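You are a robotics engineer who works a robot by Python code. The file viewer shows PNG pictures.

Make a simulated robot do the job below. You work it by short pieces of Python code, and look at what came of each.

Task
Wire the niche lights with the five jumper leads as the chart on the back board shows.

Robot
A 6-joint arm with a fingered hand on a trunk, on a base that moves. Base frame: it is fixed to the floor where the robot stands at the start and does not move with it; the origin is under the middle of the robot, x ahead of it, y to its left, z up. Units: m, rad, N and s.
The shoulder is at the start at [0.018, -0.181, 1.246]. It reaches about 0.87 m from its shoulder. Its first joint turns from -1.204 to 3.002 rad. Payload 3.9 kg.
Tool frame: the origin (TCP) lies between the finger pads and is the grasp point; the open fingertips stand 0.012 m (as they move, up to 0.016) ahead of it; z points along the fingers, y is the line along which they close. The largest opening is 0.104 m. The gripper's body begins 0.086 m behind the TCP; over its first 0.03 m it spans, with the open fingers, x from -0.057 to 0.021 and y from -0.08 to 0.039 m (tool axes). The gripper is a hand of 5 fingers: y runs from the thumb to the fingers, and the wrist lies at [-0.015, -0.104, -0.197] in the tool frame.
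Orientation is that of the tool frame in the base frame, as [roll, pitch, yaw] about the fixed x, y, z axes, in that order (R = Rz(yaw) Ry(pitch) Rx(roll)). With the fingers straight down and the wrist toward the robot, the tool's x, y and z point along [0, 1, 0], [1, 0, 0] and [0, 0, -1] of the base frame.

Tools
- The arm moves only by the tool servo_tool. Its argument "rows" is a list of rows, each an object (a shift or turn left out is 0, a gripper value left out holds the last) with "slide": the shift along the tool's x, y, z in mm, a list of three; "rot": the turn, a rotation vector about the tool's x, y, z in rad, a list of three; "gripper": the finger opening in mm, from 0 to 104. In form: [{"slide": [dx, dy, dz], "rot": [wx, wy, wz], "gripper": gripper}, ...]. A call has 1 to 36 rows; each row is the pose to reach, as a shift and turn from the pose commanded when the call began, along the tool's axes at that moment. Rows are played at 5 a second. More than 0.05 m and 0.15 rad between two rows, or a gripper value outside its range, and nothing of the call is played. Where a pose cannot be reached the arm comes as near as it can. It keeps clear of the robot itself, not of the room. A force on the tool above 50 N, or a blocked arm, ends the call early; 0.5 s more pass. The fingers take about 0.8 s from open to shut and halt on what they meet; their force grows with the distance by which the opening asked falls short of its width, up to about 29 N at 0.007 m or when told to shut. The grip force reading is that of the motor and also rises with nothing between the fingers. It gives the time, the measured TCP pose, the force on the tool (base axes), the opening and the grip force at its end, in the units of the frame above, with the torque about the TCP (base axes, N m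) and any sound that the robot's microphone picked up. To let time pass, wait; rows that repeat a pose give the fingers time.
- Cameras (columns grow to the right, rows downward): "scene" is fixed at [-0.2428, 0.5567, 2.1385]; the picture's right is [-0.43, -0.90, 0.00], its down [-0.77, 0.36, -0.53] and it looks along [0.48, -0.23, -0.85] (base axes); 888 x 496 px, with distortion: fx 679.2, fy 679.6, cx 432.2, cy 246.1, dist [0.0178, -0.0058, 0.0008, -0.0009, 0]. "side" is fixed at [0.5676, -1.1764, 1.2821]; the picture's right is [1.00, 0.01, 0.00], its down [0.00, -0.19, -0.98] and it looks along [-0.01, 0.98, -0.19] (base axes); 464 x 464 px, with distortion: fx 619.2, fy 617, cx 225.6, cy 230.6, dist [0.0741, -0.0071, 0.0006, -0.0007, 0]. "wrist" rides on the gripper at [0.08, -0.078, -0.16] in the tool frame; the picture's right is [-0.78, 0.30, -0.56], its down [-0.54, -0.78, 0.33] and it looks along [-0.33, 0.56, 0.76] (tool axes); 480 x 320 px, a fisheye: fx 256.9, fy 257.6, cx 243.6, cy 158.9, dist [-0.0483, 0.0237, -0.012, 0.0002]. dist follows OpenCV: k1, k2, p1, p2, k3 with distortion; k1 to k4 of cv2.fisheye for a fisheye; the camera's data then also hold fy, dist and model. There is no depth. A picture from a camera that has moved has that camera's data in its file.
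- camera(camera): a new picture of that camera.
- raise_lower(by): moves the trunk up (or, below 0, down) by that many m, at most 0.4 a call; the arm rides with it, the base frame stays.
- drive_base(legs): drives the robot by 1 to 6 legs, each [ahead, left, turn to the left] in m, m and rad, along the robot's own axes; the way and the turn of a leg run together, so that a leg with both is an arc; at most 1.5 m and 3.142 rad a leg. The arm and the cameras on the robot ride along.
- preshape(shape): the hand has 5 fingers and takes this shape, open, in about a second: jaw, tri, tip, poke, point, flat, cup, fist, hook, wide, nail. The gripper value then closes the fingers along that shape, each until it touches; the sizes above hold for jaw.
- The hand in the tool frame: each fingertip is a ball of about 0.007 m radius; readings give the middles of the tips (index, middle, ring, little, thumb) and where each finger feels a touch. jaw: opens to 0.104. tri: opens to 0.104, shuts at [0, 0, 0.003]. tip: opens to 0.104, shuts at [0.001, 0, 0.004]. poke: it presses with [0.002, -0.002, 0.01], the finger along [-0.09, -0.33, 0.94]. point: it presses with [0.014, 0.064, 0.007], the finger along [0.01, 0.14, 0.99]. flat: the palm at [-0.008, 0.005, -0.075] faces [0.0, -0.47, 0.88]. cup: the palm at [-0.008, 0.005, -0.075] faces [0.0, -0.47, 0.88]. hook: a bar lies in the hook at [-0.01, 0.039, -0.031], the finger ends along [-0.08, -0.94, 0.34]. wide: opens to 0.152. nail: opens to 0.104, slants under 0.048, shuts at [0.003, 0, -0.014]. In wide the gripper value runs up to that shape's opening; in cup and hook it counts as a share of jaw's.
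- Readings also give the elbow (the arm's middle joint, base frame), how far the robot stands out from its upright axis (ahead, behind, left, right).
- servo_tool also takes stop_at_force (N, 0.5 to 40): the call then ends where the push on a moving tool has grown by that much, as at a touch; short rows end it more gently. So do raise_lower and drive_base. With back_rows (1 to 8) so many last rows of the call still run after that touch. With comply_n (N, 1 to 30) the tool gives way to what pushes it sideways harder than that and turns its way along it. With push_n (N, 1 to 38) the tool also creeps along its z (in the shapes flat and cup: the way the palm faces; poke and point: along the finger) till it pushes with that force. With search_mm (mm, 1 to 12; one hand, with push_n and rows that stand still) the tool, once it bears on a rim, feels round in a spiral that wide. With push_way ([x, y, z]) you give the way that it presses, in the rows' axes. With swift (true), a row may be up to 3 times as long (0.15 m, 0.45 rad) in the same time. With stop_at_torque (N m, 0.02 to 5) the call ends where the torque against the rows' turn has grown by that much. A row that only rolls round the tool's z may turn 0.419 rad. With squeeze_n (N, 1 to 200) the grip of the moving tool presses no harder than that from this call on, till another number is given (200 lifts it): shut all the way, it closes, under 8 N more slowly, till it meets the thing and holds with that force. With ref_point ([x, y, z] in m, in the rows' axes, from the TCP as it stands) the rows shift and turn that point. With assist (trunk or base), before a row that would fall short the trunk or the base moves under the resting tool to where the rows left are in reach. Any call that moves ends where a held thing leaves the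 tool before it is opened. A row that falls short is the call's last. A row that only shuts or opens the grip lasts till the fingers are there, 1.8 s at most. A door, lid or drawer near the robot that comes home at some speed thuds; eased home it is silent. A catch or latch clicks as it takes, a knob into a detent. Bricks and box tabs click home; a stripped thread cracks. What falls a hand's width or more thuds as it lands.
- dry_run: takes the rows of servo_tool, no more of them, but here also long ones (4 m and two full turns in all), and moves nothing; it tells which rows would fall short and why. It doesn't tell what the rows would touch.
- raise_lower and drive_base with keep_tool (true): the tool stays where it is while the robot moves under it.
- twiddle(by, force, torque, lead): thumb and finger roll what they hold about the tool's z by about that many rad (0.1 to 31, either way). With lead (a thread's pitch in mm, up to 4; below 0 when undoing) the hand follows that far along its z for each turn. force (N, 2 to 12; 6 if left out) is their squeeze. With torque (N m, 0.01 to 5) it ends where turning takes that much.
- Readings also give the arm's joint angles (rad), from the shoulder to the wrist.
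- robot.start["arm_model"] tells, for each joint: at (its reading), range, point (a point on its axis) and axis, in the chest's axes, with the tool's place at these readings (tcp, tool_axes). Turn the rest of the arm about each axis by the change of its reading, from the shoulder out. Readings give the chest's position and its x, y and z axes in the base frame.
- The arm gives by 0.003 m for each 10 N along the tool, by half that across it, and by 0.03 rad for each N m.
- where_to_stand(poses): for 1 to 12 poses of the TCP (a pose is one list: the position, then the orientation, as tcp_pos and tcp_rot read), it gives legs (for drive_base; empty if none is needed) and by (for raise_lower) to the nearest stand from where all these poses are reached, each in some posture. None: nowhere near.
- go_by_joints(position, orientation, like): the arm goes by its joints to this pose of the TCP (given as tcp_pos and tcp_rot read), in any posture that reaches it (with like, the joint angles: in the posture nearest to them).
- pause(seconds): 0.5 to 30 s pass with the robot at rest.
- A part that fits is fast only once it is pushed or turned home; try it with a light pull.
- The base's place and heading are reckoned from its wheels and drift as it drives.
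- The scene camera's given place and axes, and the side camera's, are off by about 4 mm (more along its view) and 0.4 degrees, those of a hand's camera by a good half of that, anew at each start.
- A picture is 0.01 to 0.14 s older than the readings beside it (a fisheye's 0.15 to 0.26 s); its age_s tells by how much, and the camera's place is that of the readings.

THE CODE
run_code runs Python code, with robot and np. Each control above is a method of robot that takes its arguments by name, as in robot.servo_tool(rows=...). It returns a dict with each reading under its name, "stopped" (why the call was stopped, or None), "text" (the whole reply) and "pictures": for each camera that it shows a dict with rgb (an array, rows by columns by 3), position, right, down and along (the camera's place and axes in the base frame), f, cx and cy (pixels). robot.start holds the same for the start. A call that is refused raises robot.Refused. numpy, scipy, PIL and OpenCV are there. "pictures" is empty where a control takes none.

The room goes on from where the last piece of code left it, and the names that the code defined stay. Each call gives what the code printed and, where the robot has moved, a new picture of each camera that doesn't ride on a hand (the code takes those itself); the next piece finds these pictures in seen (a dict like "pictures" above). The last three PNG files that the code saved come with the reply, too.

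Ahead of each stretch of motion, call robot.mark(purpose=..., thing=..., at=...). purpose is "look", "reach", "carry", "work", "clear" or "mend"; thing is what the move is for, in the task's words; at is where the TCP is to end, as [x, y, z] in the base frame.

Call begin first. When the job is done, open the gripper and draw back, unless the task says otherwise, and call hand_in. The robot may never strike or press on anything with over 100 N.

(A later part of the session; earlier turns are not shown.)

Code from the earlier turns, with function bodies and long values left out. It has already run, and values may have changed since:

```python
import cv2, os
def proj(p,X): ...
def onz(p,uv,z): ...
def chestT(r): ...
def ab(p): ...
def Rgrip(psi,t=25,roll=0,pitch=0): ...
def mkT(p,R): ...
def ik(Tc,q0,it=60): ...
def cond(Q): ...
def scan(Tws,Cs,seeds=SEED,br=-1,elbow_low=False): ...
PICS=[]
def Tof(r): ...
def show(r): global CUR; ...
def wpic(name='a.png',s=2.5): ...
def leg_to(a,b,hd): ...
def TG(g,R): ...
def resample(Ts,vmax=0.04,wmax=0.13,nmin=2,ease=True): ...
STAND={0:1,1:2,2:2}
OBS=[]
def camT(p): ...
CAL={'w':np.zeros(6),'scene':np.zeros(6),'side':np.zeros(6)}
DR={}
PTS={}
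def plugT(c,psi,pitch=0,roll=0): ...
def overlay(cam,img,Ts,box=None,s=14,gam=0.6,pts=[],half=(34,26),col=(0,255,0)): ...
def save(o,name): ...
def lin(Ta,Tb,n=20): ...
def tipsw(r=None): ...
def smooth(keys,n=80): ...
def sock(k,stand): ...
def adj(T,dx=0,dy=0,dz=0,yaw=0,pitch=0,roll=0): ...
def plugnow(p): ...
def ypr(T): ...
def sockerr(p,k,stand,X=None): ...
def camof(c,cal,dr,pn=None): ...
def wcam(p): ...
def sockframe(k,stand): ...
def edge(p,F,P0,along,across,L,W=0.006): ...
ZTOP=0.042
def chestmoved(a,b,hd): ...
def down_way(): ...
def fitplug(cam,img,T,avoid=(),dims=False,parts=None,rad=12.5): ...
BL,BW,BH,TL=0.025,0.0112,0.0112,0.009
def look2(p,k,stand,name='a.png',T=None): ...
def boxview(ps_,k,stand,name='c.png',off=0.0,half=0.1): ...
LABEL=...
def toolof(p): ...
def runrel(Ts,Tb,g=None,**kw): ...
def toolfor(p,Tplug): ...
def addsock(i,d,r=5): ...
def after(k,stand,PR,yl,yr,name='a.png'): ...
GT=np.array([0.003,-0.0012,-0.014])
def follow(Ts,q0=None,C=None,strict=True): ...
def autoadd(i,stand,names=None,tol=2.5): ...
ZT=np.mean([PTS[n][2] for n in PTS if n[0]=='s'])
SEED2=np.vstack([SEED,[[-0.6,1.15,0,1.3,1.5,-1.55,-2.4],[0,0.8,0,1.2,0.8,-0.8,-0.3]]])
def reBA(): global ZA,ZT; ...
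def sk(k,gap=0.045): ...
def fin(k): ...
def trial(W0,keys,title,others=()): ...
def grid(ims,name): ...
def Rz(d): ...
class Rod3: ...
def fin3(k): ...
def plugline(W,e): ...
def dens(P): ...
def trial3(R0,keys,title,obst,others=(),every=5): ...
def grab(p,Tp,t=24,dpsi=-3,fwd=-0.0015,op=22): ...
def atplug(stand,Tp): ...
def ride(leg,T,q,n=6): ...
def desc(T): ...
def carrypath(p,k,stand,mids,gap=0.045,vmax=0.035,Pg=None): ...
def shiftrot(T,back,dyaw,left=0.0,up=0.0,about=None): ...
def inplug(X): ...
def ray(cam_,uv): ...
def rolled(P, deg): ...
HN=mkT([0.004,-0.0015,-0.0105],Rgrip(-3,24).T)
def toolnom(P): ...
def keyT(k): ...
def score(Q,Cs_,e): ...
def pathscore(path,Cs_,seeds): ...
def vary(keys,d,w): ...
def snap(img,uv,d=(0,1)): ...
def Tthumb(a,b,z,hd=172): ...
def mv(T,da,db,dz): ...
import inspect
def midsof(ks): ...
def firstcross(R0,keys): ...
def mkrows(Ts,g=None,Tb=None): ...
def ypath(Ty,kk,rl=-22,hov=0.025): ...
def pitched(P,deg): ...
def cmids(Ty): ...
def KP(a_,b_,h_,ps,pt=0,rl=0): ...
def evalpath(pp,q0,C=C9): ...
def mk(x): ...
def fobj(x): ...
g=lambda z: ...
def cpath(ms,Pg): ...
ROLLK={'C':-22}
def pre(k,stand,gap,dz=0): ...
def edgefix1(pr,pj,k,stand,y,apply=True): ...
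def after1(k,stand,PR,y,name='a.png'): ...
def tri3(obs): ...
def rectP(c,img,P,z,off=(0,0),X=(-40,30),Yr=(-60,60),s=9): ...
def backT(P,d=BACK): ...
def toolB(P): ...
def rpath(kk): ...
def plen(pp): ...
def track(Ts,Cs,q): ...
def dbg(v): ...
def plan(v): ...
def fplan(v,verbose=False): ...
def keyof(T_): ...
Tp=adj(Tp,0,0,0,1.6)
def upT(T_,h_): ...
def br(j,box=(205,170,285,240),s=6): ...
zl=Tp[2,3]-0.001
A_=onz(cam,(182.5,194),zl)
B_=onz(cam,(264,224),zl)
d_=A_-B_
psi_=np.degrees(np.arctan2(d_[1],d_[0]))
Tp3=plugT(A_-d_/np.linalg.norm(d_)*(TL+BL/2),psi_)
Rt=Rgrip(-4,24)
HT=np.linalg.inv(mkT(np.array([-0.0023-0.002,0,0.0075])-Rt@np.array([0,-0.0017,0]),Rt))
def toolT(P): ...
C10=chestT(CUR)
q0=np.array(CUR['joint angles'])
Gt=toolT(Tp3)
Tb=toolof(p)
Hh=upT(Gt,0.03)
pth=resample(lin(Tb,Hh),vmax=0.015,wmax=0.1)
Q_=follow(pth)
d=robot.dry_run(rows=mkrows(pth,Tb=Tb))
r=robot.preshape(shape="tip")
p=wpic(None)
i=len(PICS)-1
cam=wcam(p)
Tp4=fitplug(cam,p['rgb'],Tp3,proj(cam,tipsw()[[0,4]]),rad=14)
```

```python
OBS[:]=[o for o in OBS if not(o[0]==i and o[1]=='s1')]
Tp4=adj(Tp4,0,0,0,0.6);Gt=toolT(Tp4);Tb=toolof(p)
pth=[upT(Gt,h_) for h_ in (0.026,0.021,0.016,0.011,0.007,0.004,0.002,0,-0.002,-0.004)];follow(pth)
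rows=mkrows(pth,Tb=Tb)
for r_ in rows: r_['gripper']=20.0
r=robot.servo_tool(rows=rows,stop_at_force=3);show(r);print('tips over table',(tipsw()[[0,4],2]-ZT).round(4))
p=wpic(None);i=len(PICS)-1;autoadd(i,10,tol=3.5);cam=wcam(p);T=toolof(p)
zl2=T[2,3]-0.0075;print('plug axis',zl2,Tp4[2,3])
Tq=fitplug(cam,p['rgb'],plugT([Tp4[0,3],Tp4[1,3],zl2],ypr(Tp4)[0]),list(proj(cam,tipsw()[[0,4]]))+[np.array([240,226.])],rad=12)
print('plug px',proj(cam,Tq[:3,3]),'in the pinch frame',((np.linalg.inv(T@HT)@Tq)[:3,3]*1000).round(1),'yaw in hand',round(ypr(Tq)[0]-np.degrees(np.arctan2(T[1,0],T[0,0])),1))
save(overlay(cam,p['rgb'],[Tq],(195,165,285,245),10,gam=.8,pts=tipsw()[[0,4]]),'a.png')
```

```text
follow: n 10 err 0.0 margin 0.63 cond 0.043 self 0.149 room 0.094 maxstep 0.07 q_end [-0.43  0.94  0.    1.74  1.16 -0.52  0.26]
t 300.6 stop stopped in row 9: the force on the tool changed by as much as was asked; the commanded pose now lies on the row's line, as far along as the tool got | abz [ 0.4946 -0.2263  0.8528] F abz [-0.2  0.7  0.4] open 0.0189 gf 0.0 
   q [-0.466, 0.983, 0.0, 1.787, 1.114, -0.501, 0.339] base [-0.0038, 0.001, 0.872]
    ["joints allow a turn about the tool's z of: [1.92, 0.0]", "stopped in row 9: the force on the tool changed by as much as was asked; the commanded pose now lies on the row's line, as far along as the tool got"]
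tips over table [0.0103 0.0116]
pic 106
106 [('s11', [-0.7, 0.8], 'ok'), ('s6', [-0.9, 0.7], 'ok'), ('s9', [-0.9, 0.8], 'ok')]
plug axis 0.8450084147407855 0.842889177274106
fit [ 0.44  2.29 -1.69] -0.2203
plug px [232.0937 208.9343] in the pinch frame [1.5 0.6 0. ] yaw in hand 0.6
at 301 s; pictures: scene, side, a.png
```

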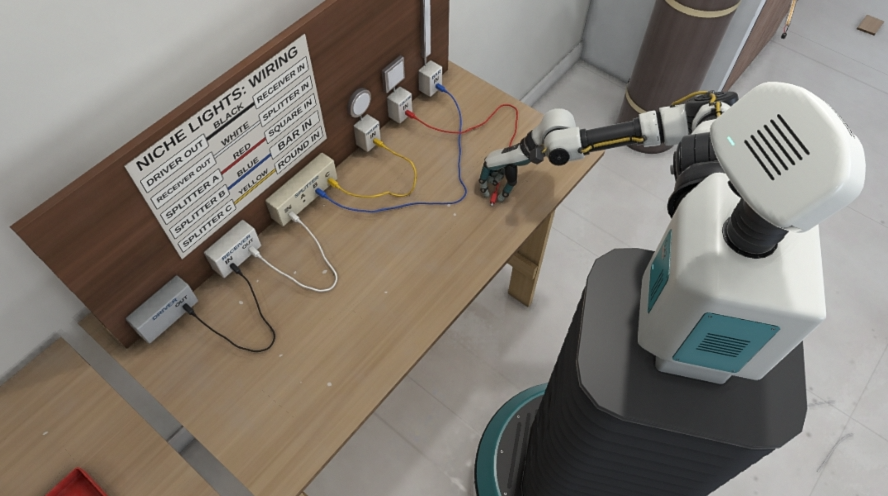

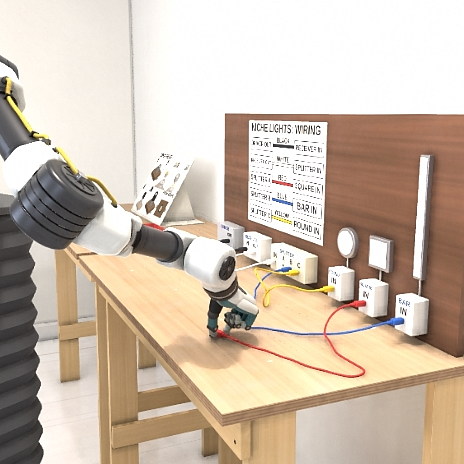

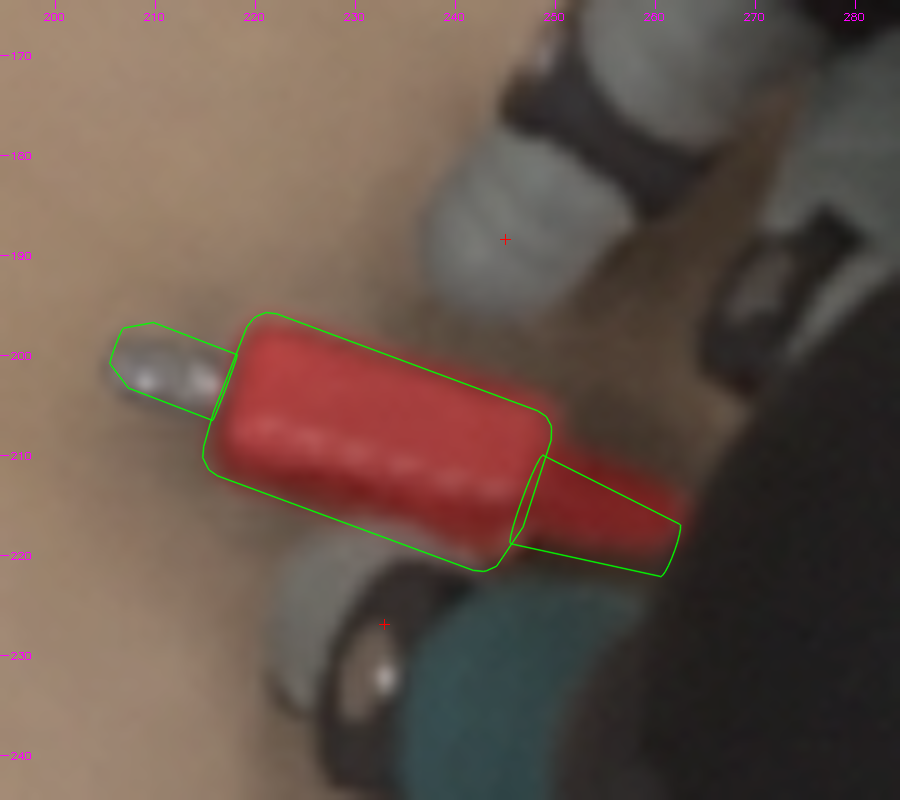

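```python
T=Tof(CUR);s_=[float(x_) for x_ in T[:3,:3].T@(0.0013*Tq[:3,0]*1000+0.0012*Tq[:3,1]*1000)]
r=robot.servo_tool(rows=[{'slide':s_,'gripper':20}]*2+[{'slide':s_,'gripper':0}]*5,squeeze_n=6,push_n=4,push_way=down_way());show(r)
print(r['fingertips'][0],r['fingertips'][4],'tips over table',(tipsw()[[0,4],2]-ZT).round(4))
p=wpic(None);i=len(PICS)-1;autoadd(i,10,tol=3.5);cam=wcam(p);T=toolof(p)
Tq2=fitplug(cam,p['rgb'],plugT([Tq[0,3],Tq[1,3],T[2,3]-0.007],ypr(Tq)[0]+3),list(proj(cam,tipsw()[[0,4]]))+[np.array([238,220.])],rad=11)
print('plug px',proj(cam,Tq2[:3,3]),'in the pinch frame',((np.linalg.inv(T@HT)@Tq2)[:3,3]*1000).round(1),'yaw in hand',round(ypr(Tq2)[0]-np.degrees(np.arctan2(T[1,0],T[0,0])),1))
save(overlay(cam,p['rgb'],[Tq2],(195,165,285,245),10,gam=.8,pts=tipsw()[[0,4]]),'a.png')
```

```text
t 302.6 stop None | abz [ 0.4938 -0.2246  0.8532] F abz [-1.  -1.1  4.2] open 0.0076 gf 6.6 
   q [-0.468, 0.979, 0.0, 1.791, 1.108, -0.499, 0.34] base [-0.0038, 0.001, 0.872]
    ['mean force: [0.87, -0.13, 4.03]', 'touch: [[-0.0007, 0.0059, 0.0039], -, -, -, [-0.0012, -0.0094, 0.0046]]', "joints allow a turn about the tool's z of: [1.92, 0.0]"]
[0.0003, 0.0086, 0.004] [0.0012, -0.0134, 0.0036] tips over table [0.0107 0.0115]
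pic 107
107 [('s11', [-0.7, 0.5], 'ok'), ('s6', [-0.9, 0.3], 'ok'), ('s9', [-1.2, 0.1], 'ok')]
fit [ 0.36 -0.26  0.34] -0.1987
plug px [233.8014 208.0435] in the pinch frame [ 0.4 -0.3  0.5] yaw in hand 4.2
at 303 s; pictures: scene, side, a.png
```

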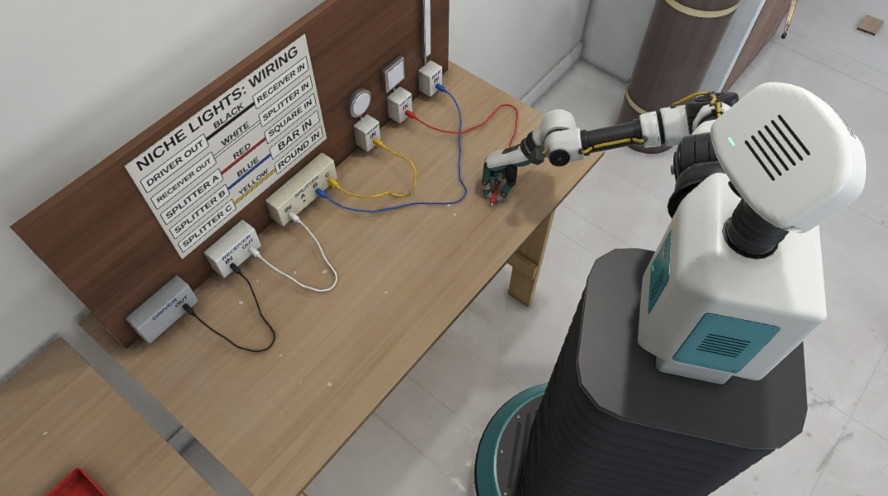

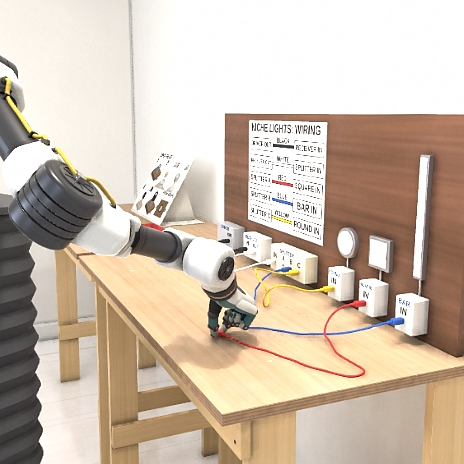

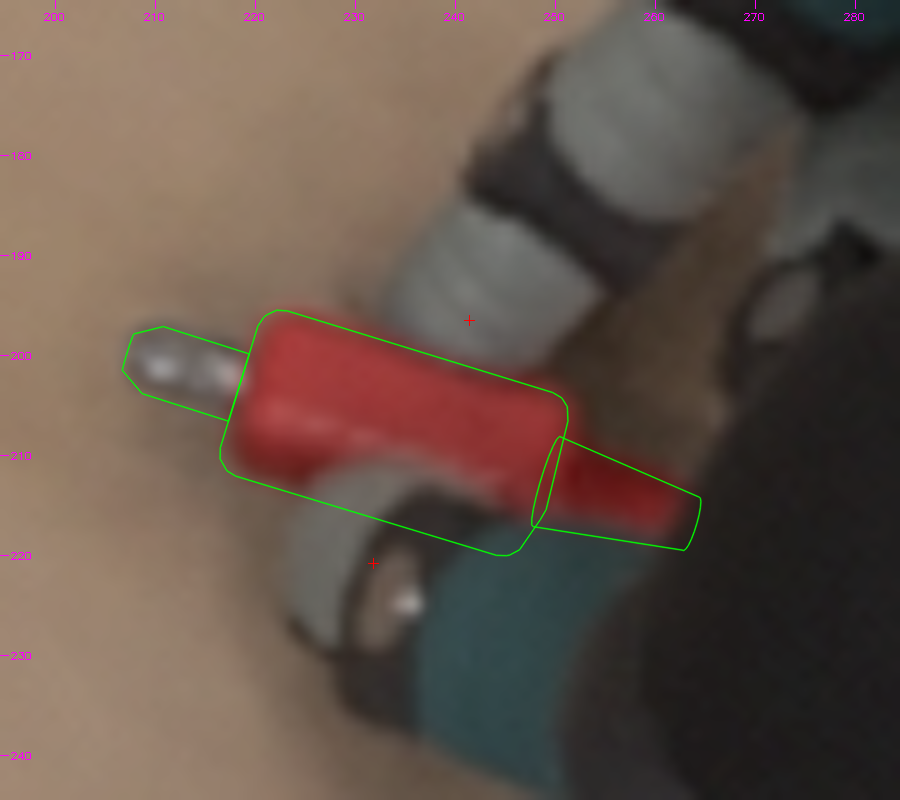

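```python
HC=np.linalg.inv(camT(cam))@Tq2;Tb=toolof(p)
def P1of(x):
    K=KP(x[0],x[1],x[2],78,0,x[3]);M=KP(x[4],x[5],0.10,x[6],0,0)
    return [upT(Tb,0.004)]+resample(smooth([upT(Tb,0.004),upT(Tb,0.016),toolT(K),toolT(M)]),vmax=0.028,wmax=0.11)
for x in ([0.52,-0.225,0.045,0,0.58,-0.275,28],[0.525,-0.22,0.045,4,0.58,-0.275,28],[0.53,-0.235,0.05,6,0.585,-0.28,28]):
    pth=P1of(x);Q_=follow(pth,strict=False)
    for ST2 in ((0.063,0.22,38.5),(0.065,0.235,38.5)):
        C11=chestmoved(*ST2);R1=C11@np.linalg.inv(chestT(CUR))@pth[-1]
        P2=resample(smooth([R1,toolT(pre('A',10,0.07,0.025)),toolT(pre('A',10,0.04))]),vmax=0.03)+[toolT(pre('A',10,g_)) for g_ in (0,-0.02)]
        print('    ',ab(R1[:3,3]).round(3),round(ypr(R1@HT)[0]-25),end=' ');follow(P2,q0=Q_[-1],C=C11,strict=False)
```

```text
follow: n 17 err 0.0 margin 0.56 cond 0.046 self 0.09 room 0.106 maxstep 0.28 q_end [-0.1   0.62  0.    1.84 -0.09 -1.44  1.89]
     [0.693 0.082 0.946] 42 follow: n 11 err 0.0 margin 0.28 cond 0.047 self 0.049 room 0.077 maxstep 0.28 q_end [ 0.72  0.36  0.    0.57 -0.49 -1.37  2.35]
     [0.695 0.097 0.946] 42 follow: n 11 err 0.0 margin 0.28 cond 0.052 self 0.054 room 0.077 maxstep 0.27 q_end [ 0.67  0.38  0.    0.63 -0.46 -1.38  2.33]
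follow: n 17 err 0.0 margin 0.56 cond 0.045 self 0.09 room 0.106 maxstep 0.29 q_end [-0.1   0.62  0.    1.84 -0.09 -1.44  1.89]
     [0.693 0.082 0.946] 42 follow: n 11 err 0.0 margin 0.28 cond 0.047 self 0.049 room 0.077 maxstep 0.28 q_end [ 0.72  0.36  0.    0.57 -0.49 -1.37  2.35]
     [0.695 0.097 0.946] 42 follow: n 11 err 0.0 margin 0.28 cond 0.052 self 0.054 room 0.077 maxstep 0.27 q_end [ 0.67  0.38  0.    0.63 -0.46 -1.38  2.33]
follow: n 17 err 0.0 margin 0.57 cond 0.043 self 0.092 room 0.106 maxstep 0.31 q_end [-0.1   0.64  0.    1.82 -0.07 -1.43  1.89]
     [0.699 0.079 0.946] 42 follow: n 11 err 0.0 margin 0.28 cond 0.047 self 0.049 room 0.077 maxstep 0.28 q_end [ 0.72  0.36  0.    0.57 -0.49 -1.37  2.35]
     [0.701 0.094 0.946] 42 follow: n 11 err 0.0 margin 0.28 cond 0.052 self 0.054 room 0.077 maxstep 0.27 q_end [ 0.67  0.38  0.    0.63 -0.46 -1.38  2.33]
at 303 s; pictures: none, as the robot has not moved
```

```python
pth=P1of([0.52,-0.225,0.045,0,0.58,-0.275,28])
d=robot.dry_run(rows=mkrows(pth,Tb=Tb));assert 'every row' in d['text'],d['text']
robot.mark(purpose="carry",thing="second plug of the red lead to "+LABEL['A'],at=[float(x_) for x_ in toolT(pre('A',10,0))[:3,3]])
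r=runrel(pth,Tb,squeeze_n=13);print(r['fingertips'][0],r['fingertips'][4])
p=wpic(None);i=len(PICS)-1;STAND[i]=10;cam=wcam(p)
save(overlay(cam,p['rgb'],[plugnow(p)],(195,165,285,245),10,gam=.8,pts=tipsw()[[0,4]]),'a.png')
```

```text
t 306.4 stop None | abz [ 0.5771 -0.278   0.9433] F abz [-0.1 -0.6 -0.6] open 0.006 gf 6.0 
   q [-0.11, 0.621, 0.0, 1.861, -0.091, -1.454, 1.897] base [-0.0038, 0.001, 0.872]
    ['touch: [[0.0009, 0.0048, 0.0037], -, -, -, [0.0015, -0.0076, 0.0026]]', "joints allow a turn about the tool's z of: [1.047, -1.222]"]
[0.0011, 0.0091, 0.0047] [0.0012, -0.0134, 0.0036]
pic 108
at 306 s; pictures: scene, side, a.png
```

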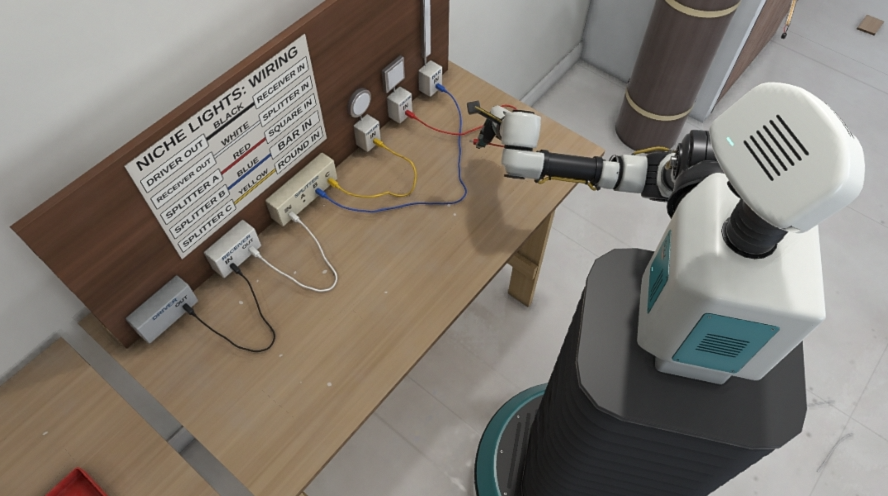

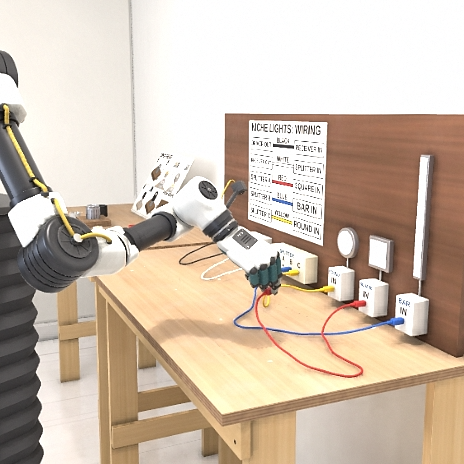

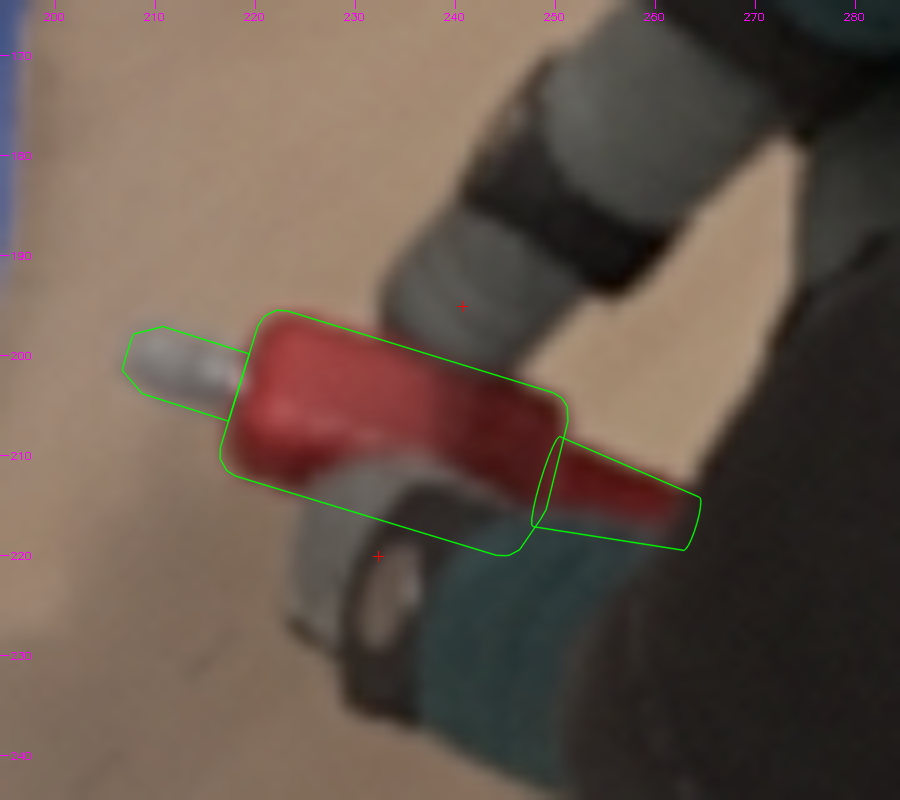

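```python
ST2=(0.065,0.228,38.5);leg=leg_to(*ST2);print(leg);ride(leg,Tof(CUR),np.array(CUR['joint angles']),4)
r=robot.drive_base(legs=[leg]);show(r)
p=wpic(None);i=len(PICS)-1;autoadd(i,11,tol=7);cam=wcam(p)
save(overlay(cam,p['rgb'],[plugnow(p)],(195,165,285,245),10,gam=.8,pts=tipsw()[[0,4]]),'a.png')
save(cv2.resize(p['rgb'],None,fx=2.5,fy=2.5,interpolation=cv2.INTER_CUBIC),'b.png')
print((proj(cam,sock('A',11)[0])*2.5).round(0))
```

```text
[0.17685618920258547, 0.15637237376774582, 0.23628407501639936]
base [-0.003  0.003] tcp [ 0.577 -0.278  0.943] camera [ 0.553 -0.205  1.122] room [0.171]
base [0.026 0.076] tcp [ 0.626 -0.158  0.943] camera [ 0.596 -0.087  1.122] room [0.171]
base [0.048 0.151] tcp [ 0.665 -0.035  0.943] camera [0.63  0.034 1.122] room [0.171]
base [0.065 0.228] tcp [0.695 0.091 0.943] camera [0.654 0.157 1.122] room [0.171]
t 308.7 stop None | abz [0.6924 0.0949 0.9447] F abz [ 0.4 -0.2  0.4] open 0.006 gf 6.3 
   q [-0.103, 0.611, 0.0, 1.855, -0.105, -1.459, 1.894] base [-0.036, 0.2297, 1.109]
    ['touch: [[0.0014, 0.0048, 0.0043], -, -, -, [0.0006, -0.0071, 0.0027]]']
pic 109
109 [('A', [-2.4, 0.7], 'ok'), ('s1', [-2.2, 1.1], 'ok'), ('s12', [-0.3, 0.4], 'ok'), ('s13', [-0.4, 0.7], 'ok'), ('s2', [-2.2, 1.0], 'ok'), ('s3', [-1.9, 0.8], 'ok')]
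[463. 318.]
at 309 s; pictures: scene, side, a.png, b.png
```

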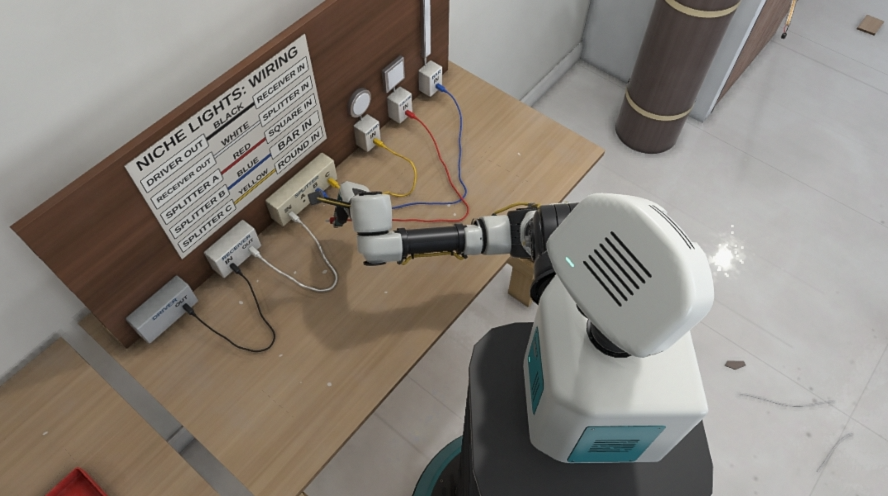

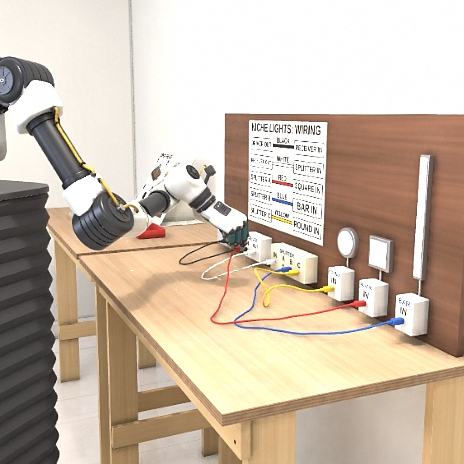

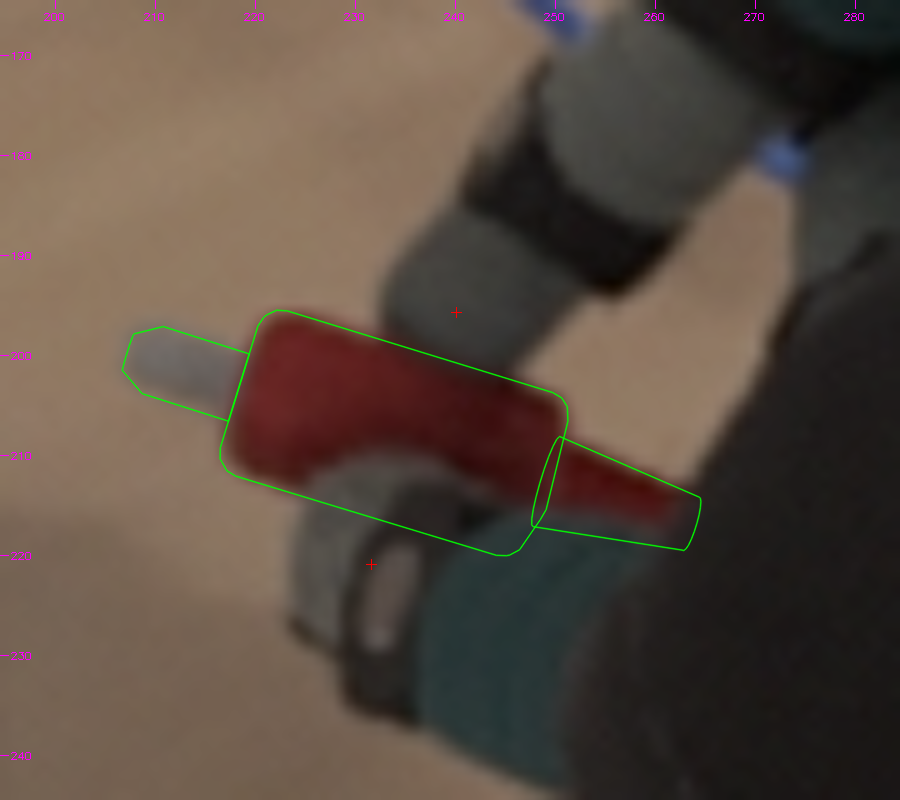

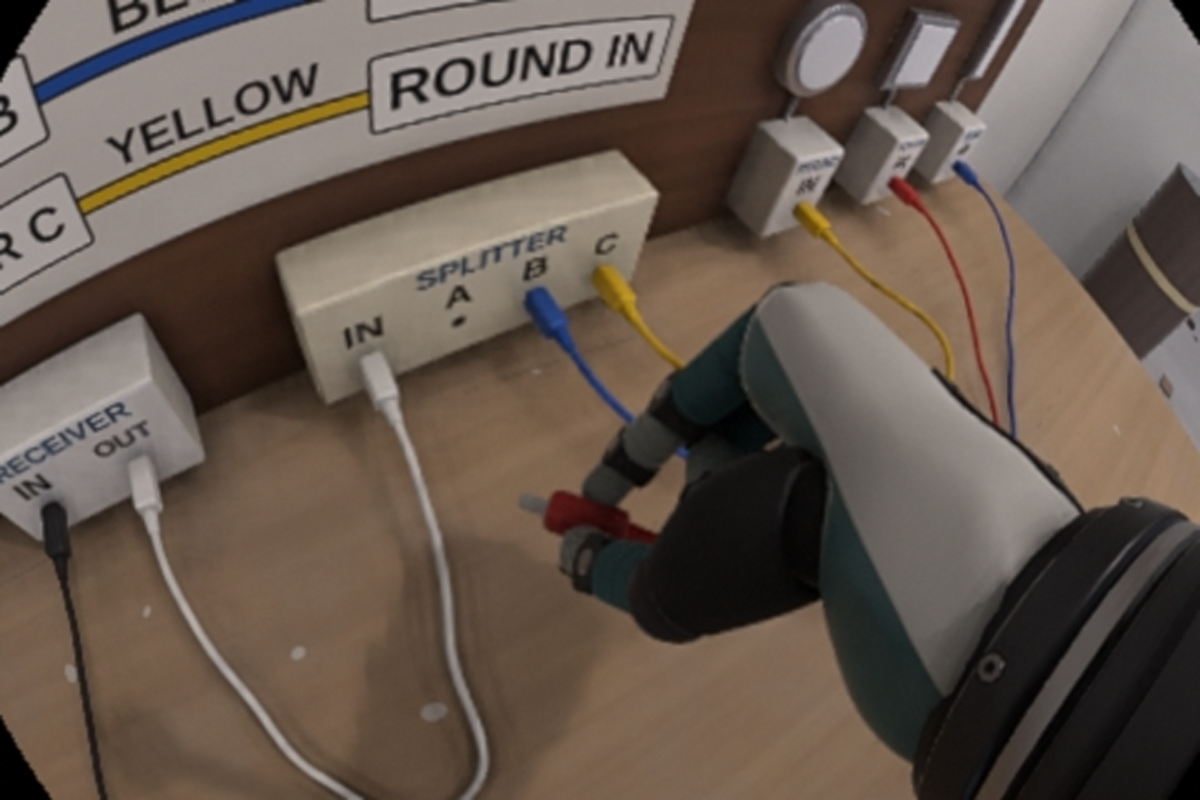

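```python
reBA();print(np.round(DR[11],4),[(o[1],(proj(camof(i,CAL,DR),PTS[o[1]])-o[2]).round(1).tolist()) for o in OBS if o[0]==i])
Tb=toolof(p);sockerr(p,'A',11)
pth=resample(smooth([Tb,toolfor(p,pre('A',11,0.072,0.026)),toolfor(p,pre('A',11,0.04,0.001))]),vmax=0.022,wmax=0.11);Q_=follow(pth)
d=robot.dry_run(rows=mkrows(pth,Tb=Tb));assert 'every row' in d['text'],d['text']
r=runrel(pth,Tb)
p=wpic(None);PR=p;i=len(PICS)-1;autoadd(i,11,tol=3.5)
look2(p,'A',11,'a.png')
save(cv2.resize(p['rgb'],None,fx=2.5,fy=2.5,interpolation=cv2.INTER_CUBIC),'b.png')
print((proj(wcam(p),sock('A',11)[0])*2.5).round(0))
```

```text
table z 0.8388 socket z 0.8836
[ 0.0056 -0.0065  0.0174] [('A', [0.2, 0.2]), ('s1', [-0.0, 0.1]), ('s12', [-0.2, -0.1]), ('s13', [0.2, 0.0]), ('s2', [0.1, 0.0]), ('s3', [0.1, 0.1])]
socket from tip: ahead 108.5 left -32.2 up -53.7 mm; plug ypr [66.4  0.4 -0.1] want 23.3
follow: n 11 err 0.0 margin 0.25 cond 0.086 self 0.051 room 0.136 maxstep 0.11 q_end [ 0.42  0.37  0.    1.08 -0.41 -1.61  2.32]
t 312.3 stop None | abz [0.7511 0.076  0.8908] F abz [ 0.6  0.5 -1. ] open 0.004 gf 5.6 
   q [0.403, 0.368, 0.0, 1.107, -0.408, -1.625, 2.318] base [-0.036, 0.2296, 1.109]
    ['touch: [[0.0007, 0.0052, 0.0042], -, -, -, [0.001, -0.0071, 0.0041]]', "joints allow a turn about the tool's z of: [0.873, -4.887]"]
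pic 110
110 [('s13', [-0.1, -0.1], 'ok')]
[397. 463.]
at 312 s; pictures: scene, side, a.png, b.png
```

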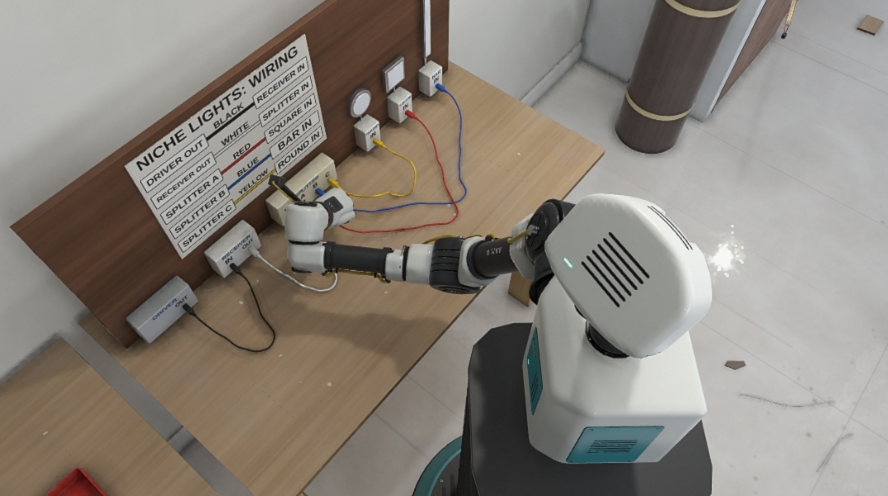

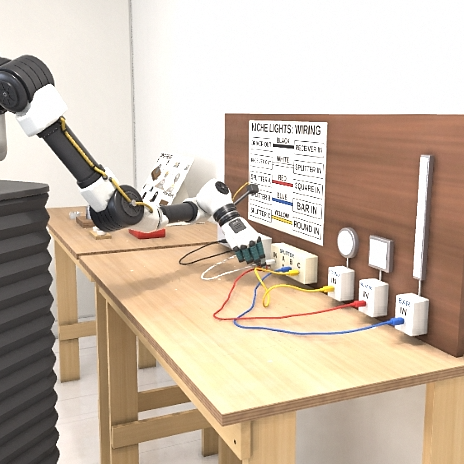

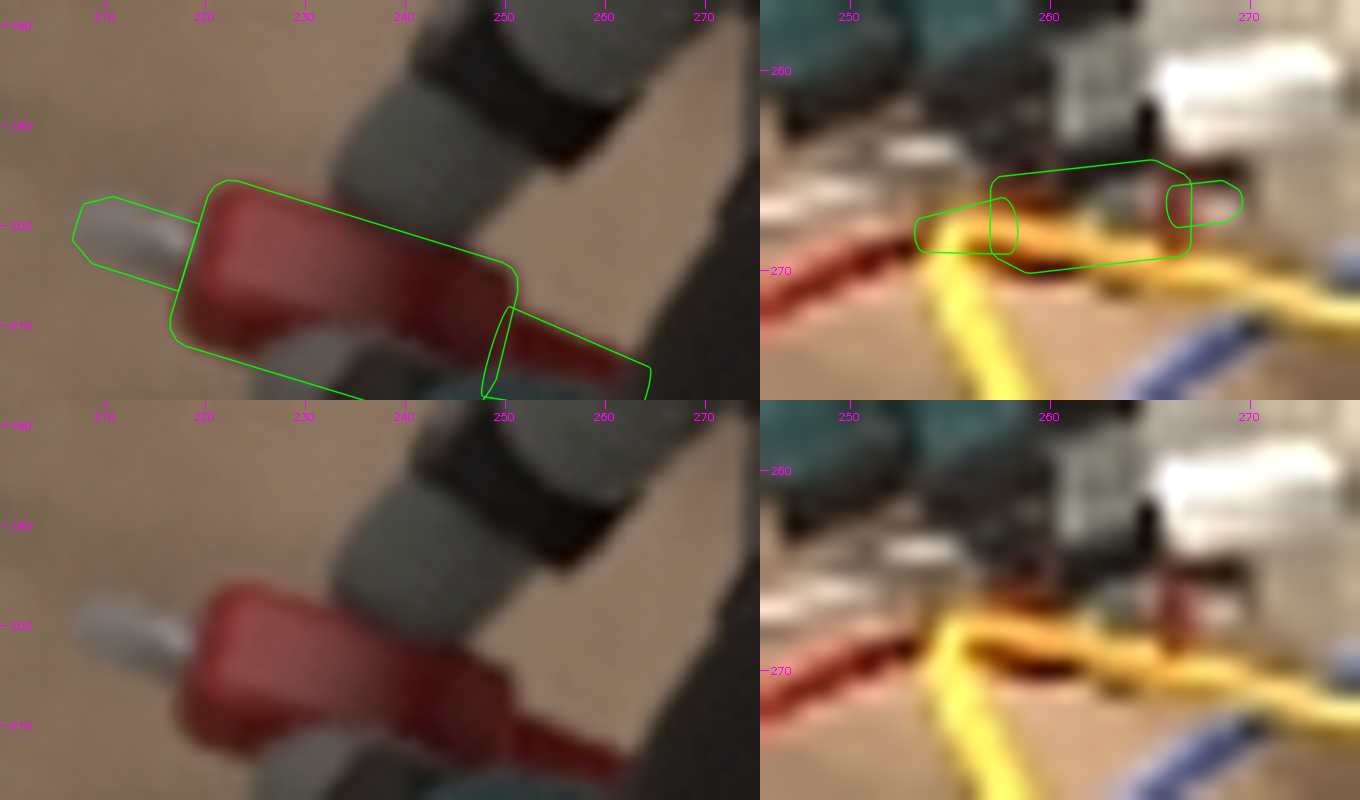

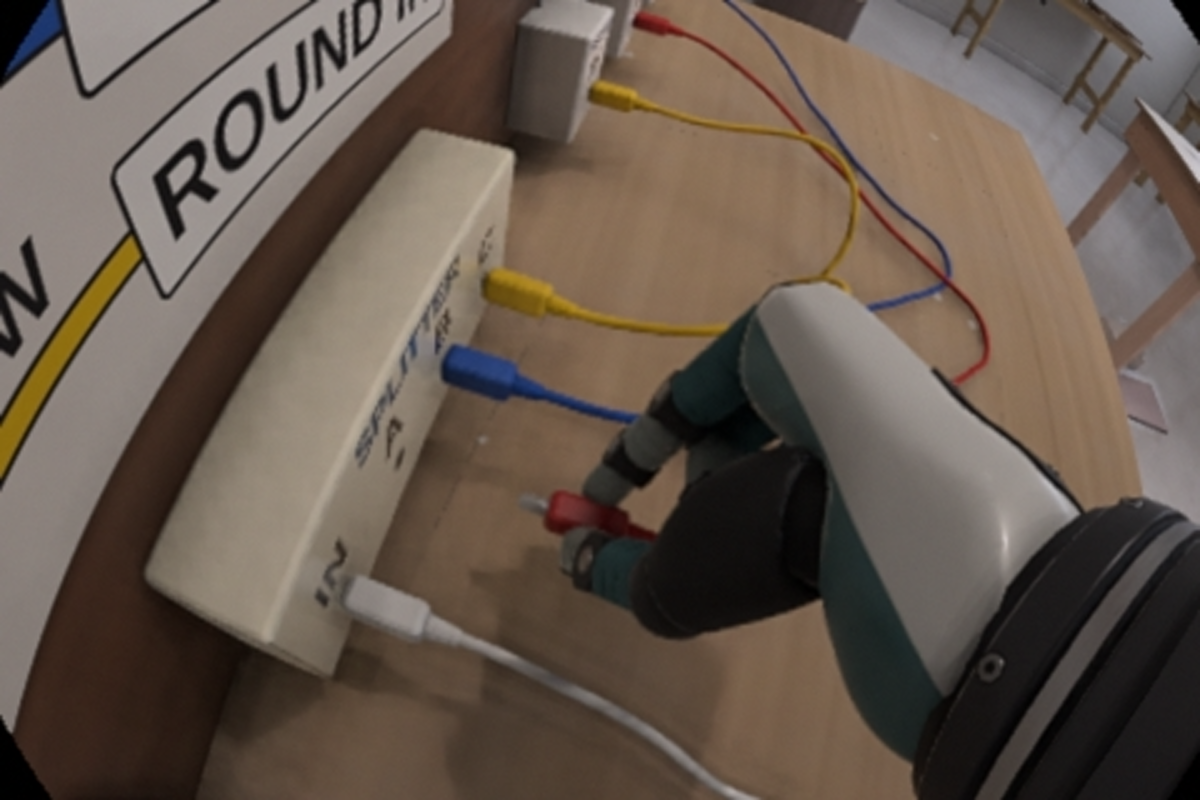

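```python
addsock(i,{'A':(399,459)},3)
reBA()
print(proj(wcam(p),sock('A',11)[0]))
def refitT(p,T0_,name='b.png'):
    global HC
    cam=wcam(p);Tq=fitplug(cam,p['rgb'],T0_,list(proj(cam,tipsw()[[0,4]]))+[np.array([240,221.])],rad=11);T=toolof(p);HC=np.linalg.inv(camT(cam))@Tq
    print('plug px',proj(cam,Tq[:3,3]),'yaw in hand',round(ypr(Tq)[0]-np.degrees(np.arctan2(T[1,0],T[0,0])),1))
    save(overlay(cam,p['rgb'],[Tq],(195,175,275,235),12,gam=.7,pts=tipsw()[[0,4]]),name);return Tq
Tq=refitT(p,plugnow(p))
F=sockframe('A',11);EG=[y+edge(p,F,[0.021,y,ZTOP],[1,0,0],[0,1,0],0.012) for y in (0.074,-0.109)];print(EG)
sockerr(p,'A',11)
boxview([p],'A',11,half=0.11,off=-0.018)
```

```text
A [159.47 183.12] 
table z 0.839 socket z 0.8837
[159.4439 183.1798]
fit [-0.02 -0.13 -0.15] -0.213
plug px [233.8661 207.9041] yaw in hand 3.9
[np.float64(0.07327256946558866), np.float64(-0.10891652851082823)]
socket from tip: ahead 40.4 left 0.0 up -0.0 mm; plug ypr [23.1  0.2  0.1] want 23.3
at 312 s; pictures: b.png, c.png
```

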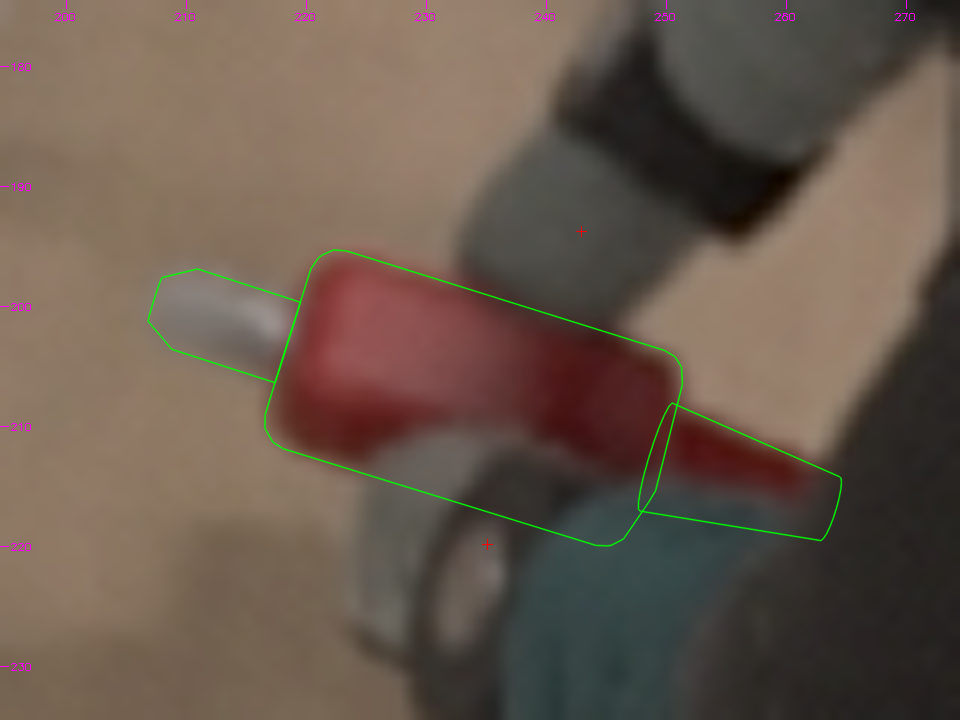

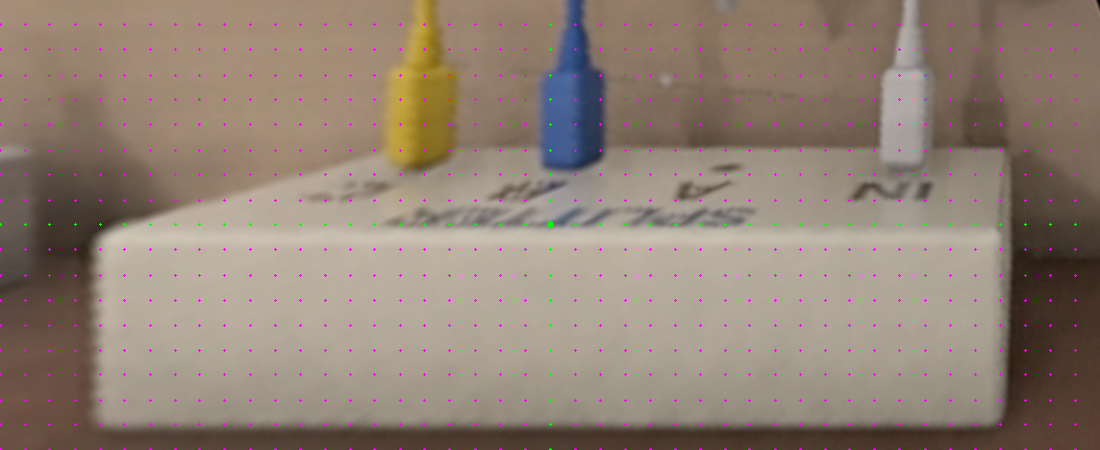

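```python
Tb=toolof(p);Tg=toolfor(p,pre('A',11,0.004));m=toolfor(p,pre('A',11,0.02))
path=resample(smooth([Tb,m,Tg]),vmax=0.012);follow(path);r=runrel(path,Tb,stop_at_force=4)
p=after('A',11,PR,*EG)
Tq=refitT(p,plugnow(p));sockerr(p,'A',11)
boxview([PR,p],'A',11,half=0.11,off=-0.018)
```

```text
follow: n 5 err 0.0 margin 0.41 cond 0.072 self 0.056 room 0.101 maxstep 0.07 q_end [ 0.56  0.38  0.    0.84 -0.43 -1.49  2.31]
t 314.3 stop None | abz [0.787  0.0761 0.8916] F abz [-0.2 -1.  -0.3] open 0.0039 gf 5.9 
   q [0.555, 0.374, 0.0, 0.86, -0.433, -1.515, 2.311] base [-0.036, 0.2296, 1.109]
    ['touch: [[0.0013, 0.0044, 0.0042], -, -, -, [0.0015, -0.006, 0.0038]]', "joints allow a turn about the tool's z of: [0.698, -4.014]"]
pic 111
edges [[73.27, -108.92], [74.66, -108.23]] camera really: left -1.38 up -0.53 mm
socket from tip: ahead 4.5 left 1.0 up -0.7 mm; plug ypr [23.1 -0.2 -0. ] want 23.3
fit [ 0.03 -0.19  0.27] -0.1944
plug px [233.8936 207.6805] yaw in hand 4.4
socket from tip: ahead 4.5 left 1.0 up -0.7 mm; plug ypr [23.7 -0.2 -0. ] want 23.3
at 314 s; pictures: scene, side, a.png, b.png, c.png
```

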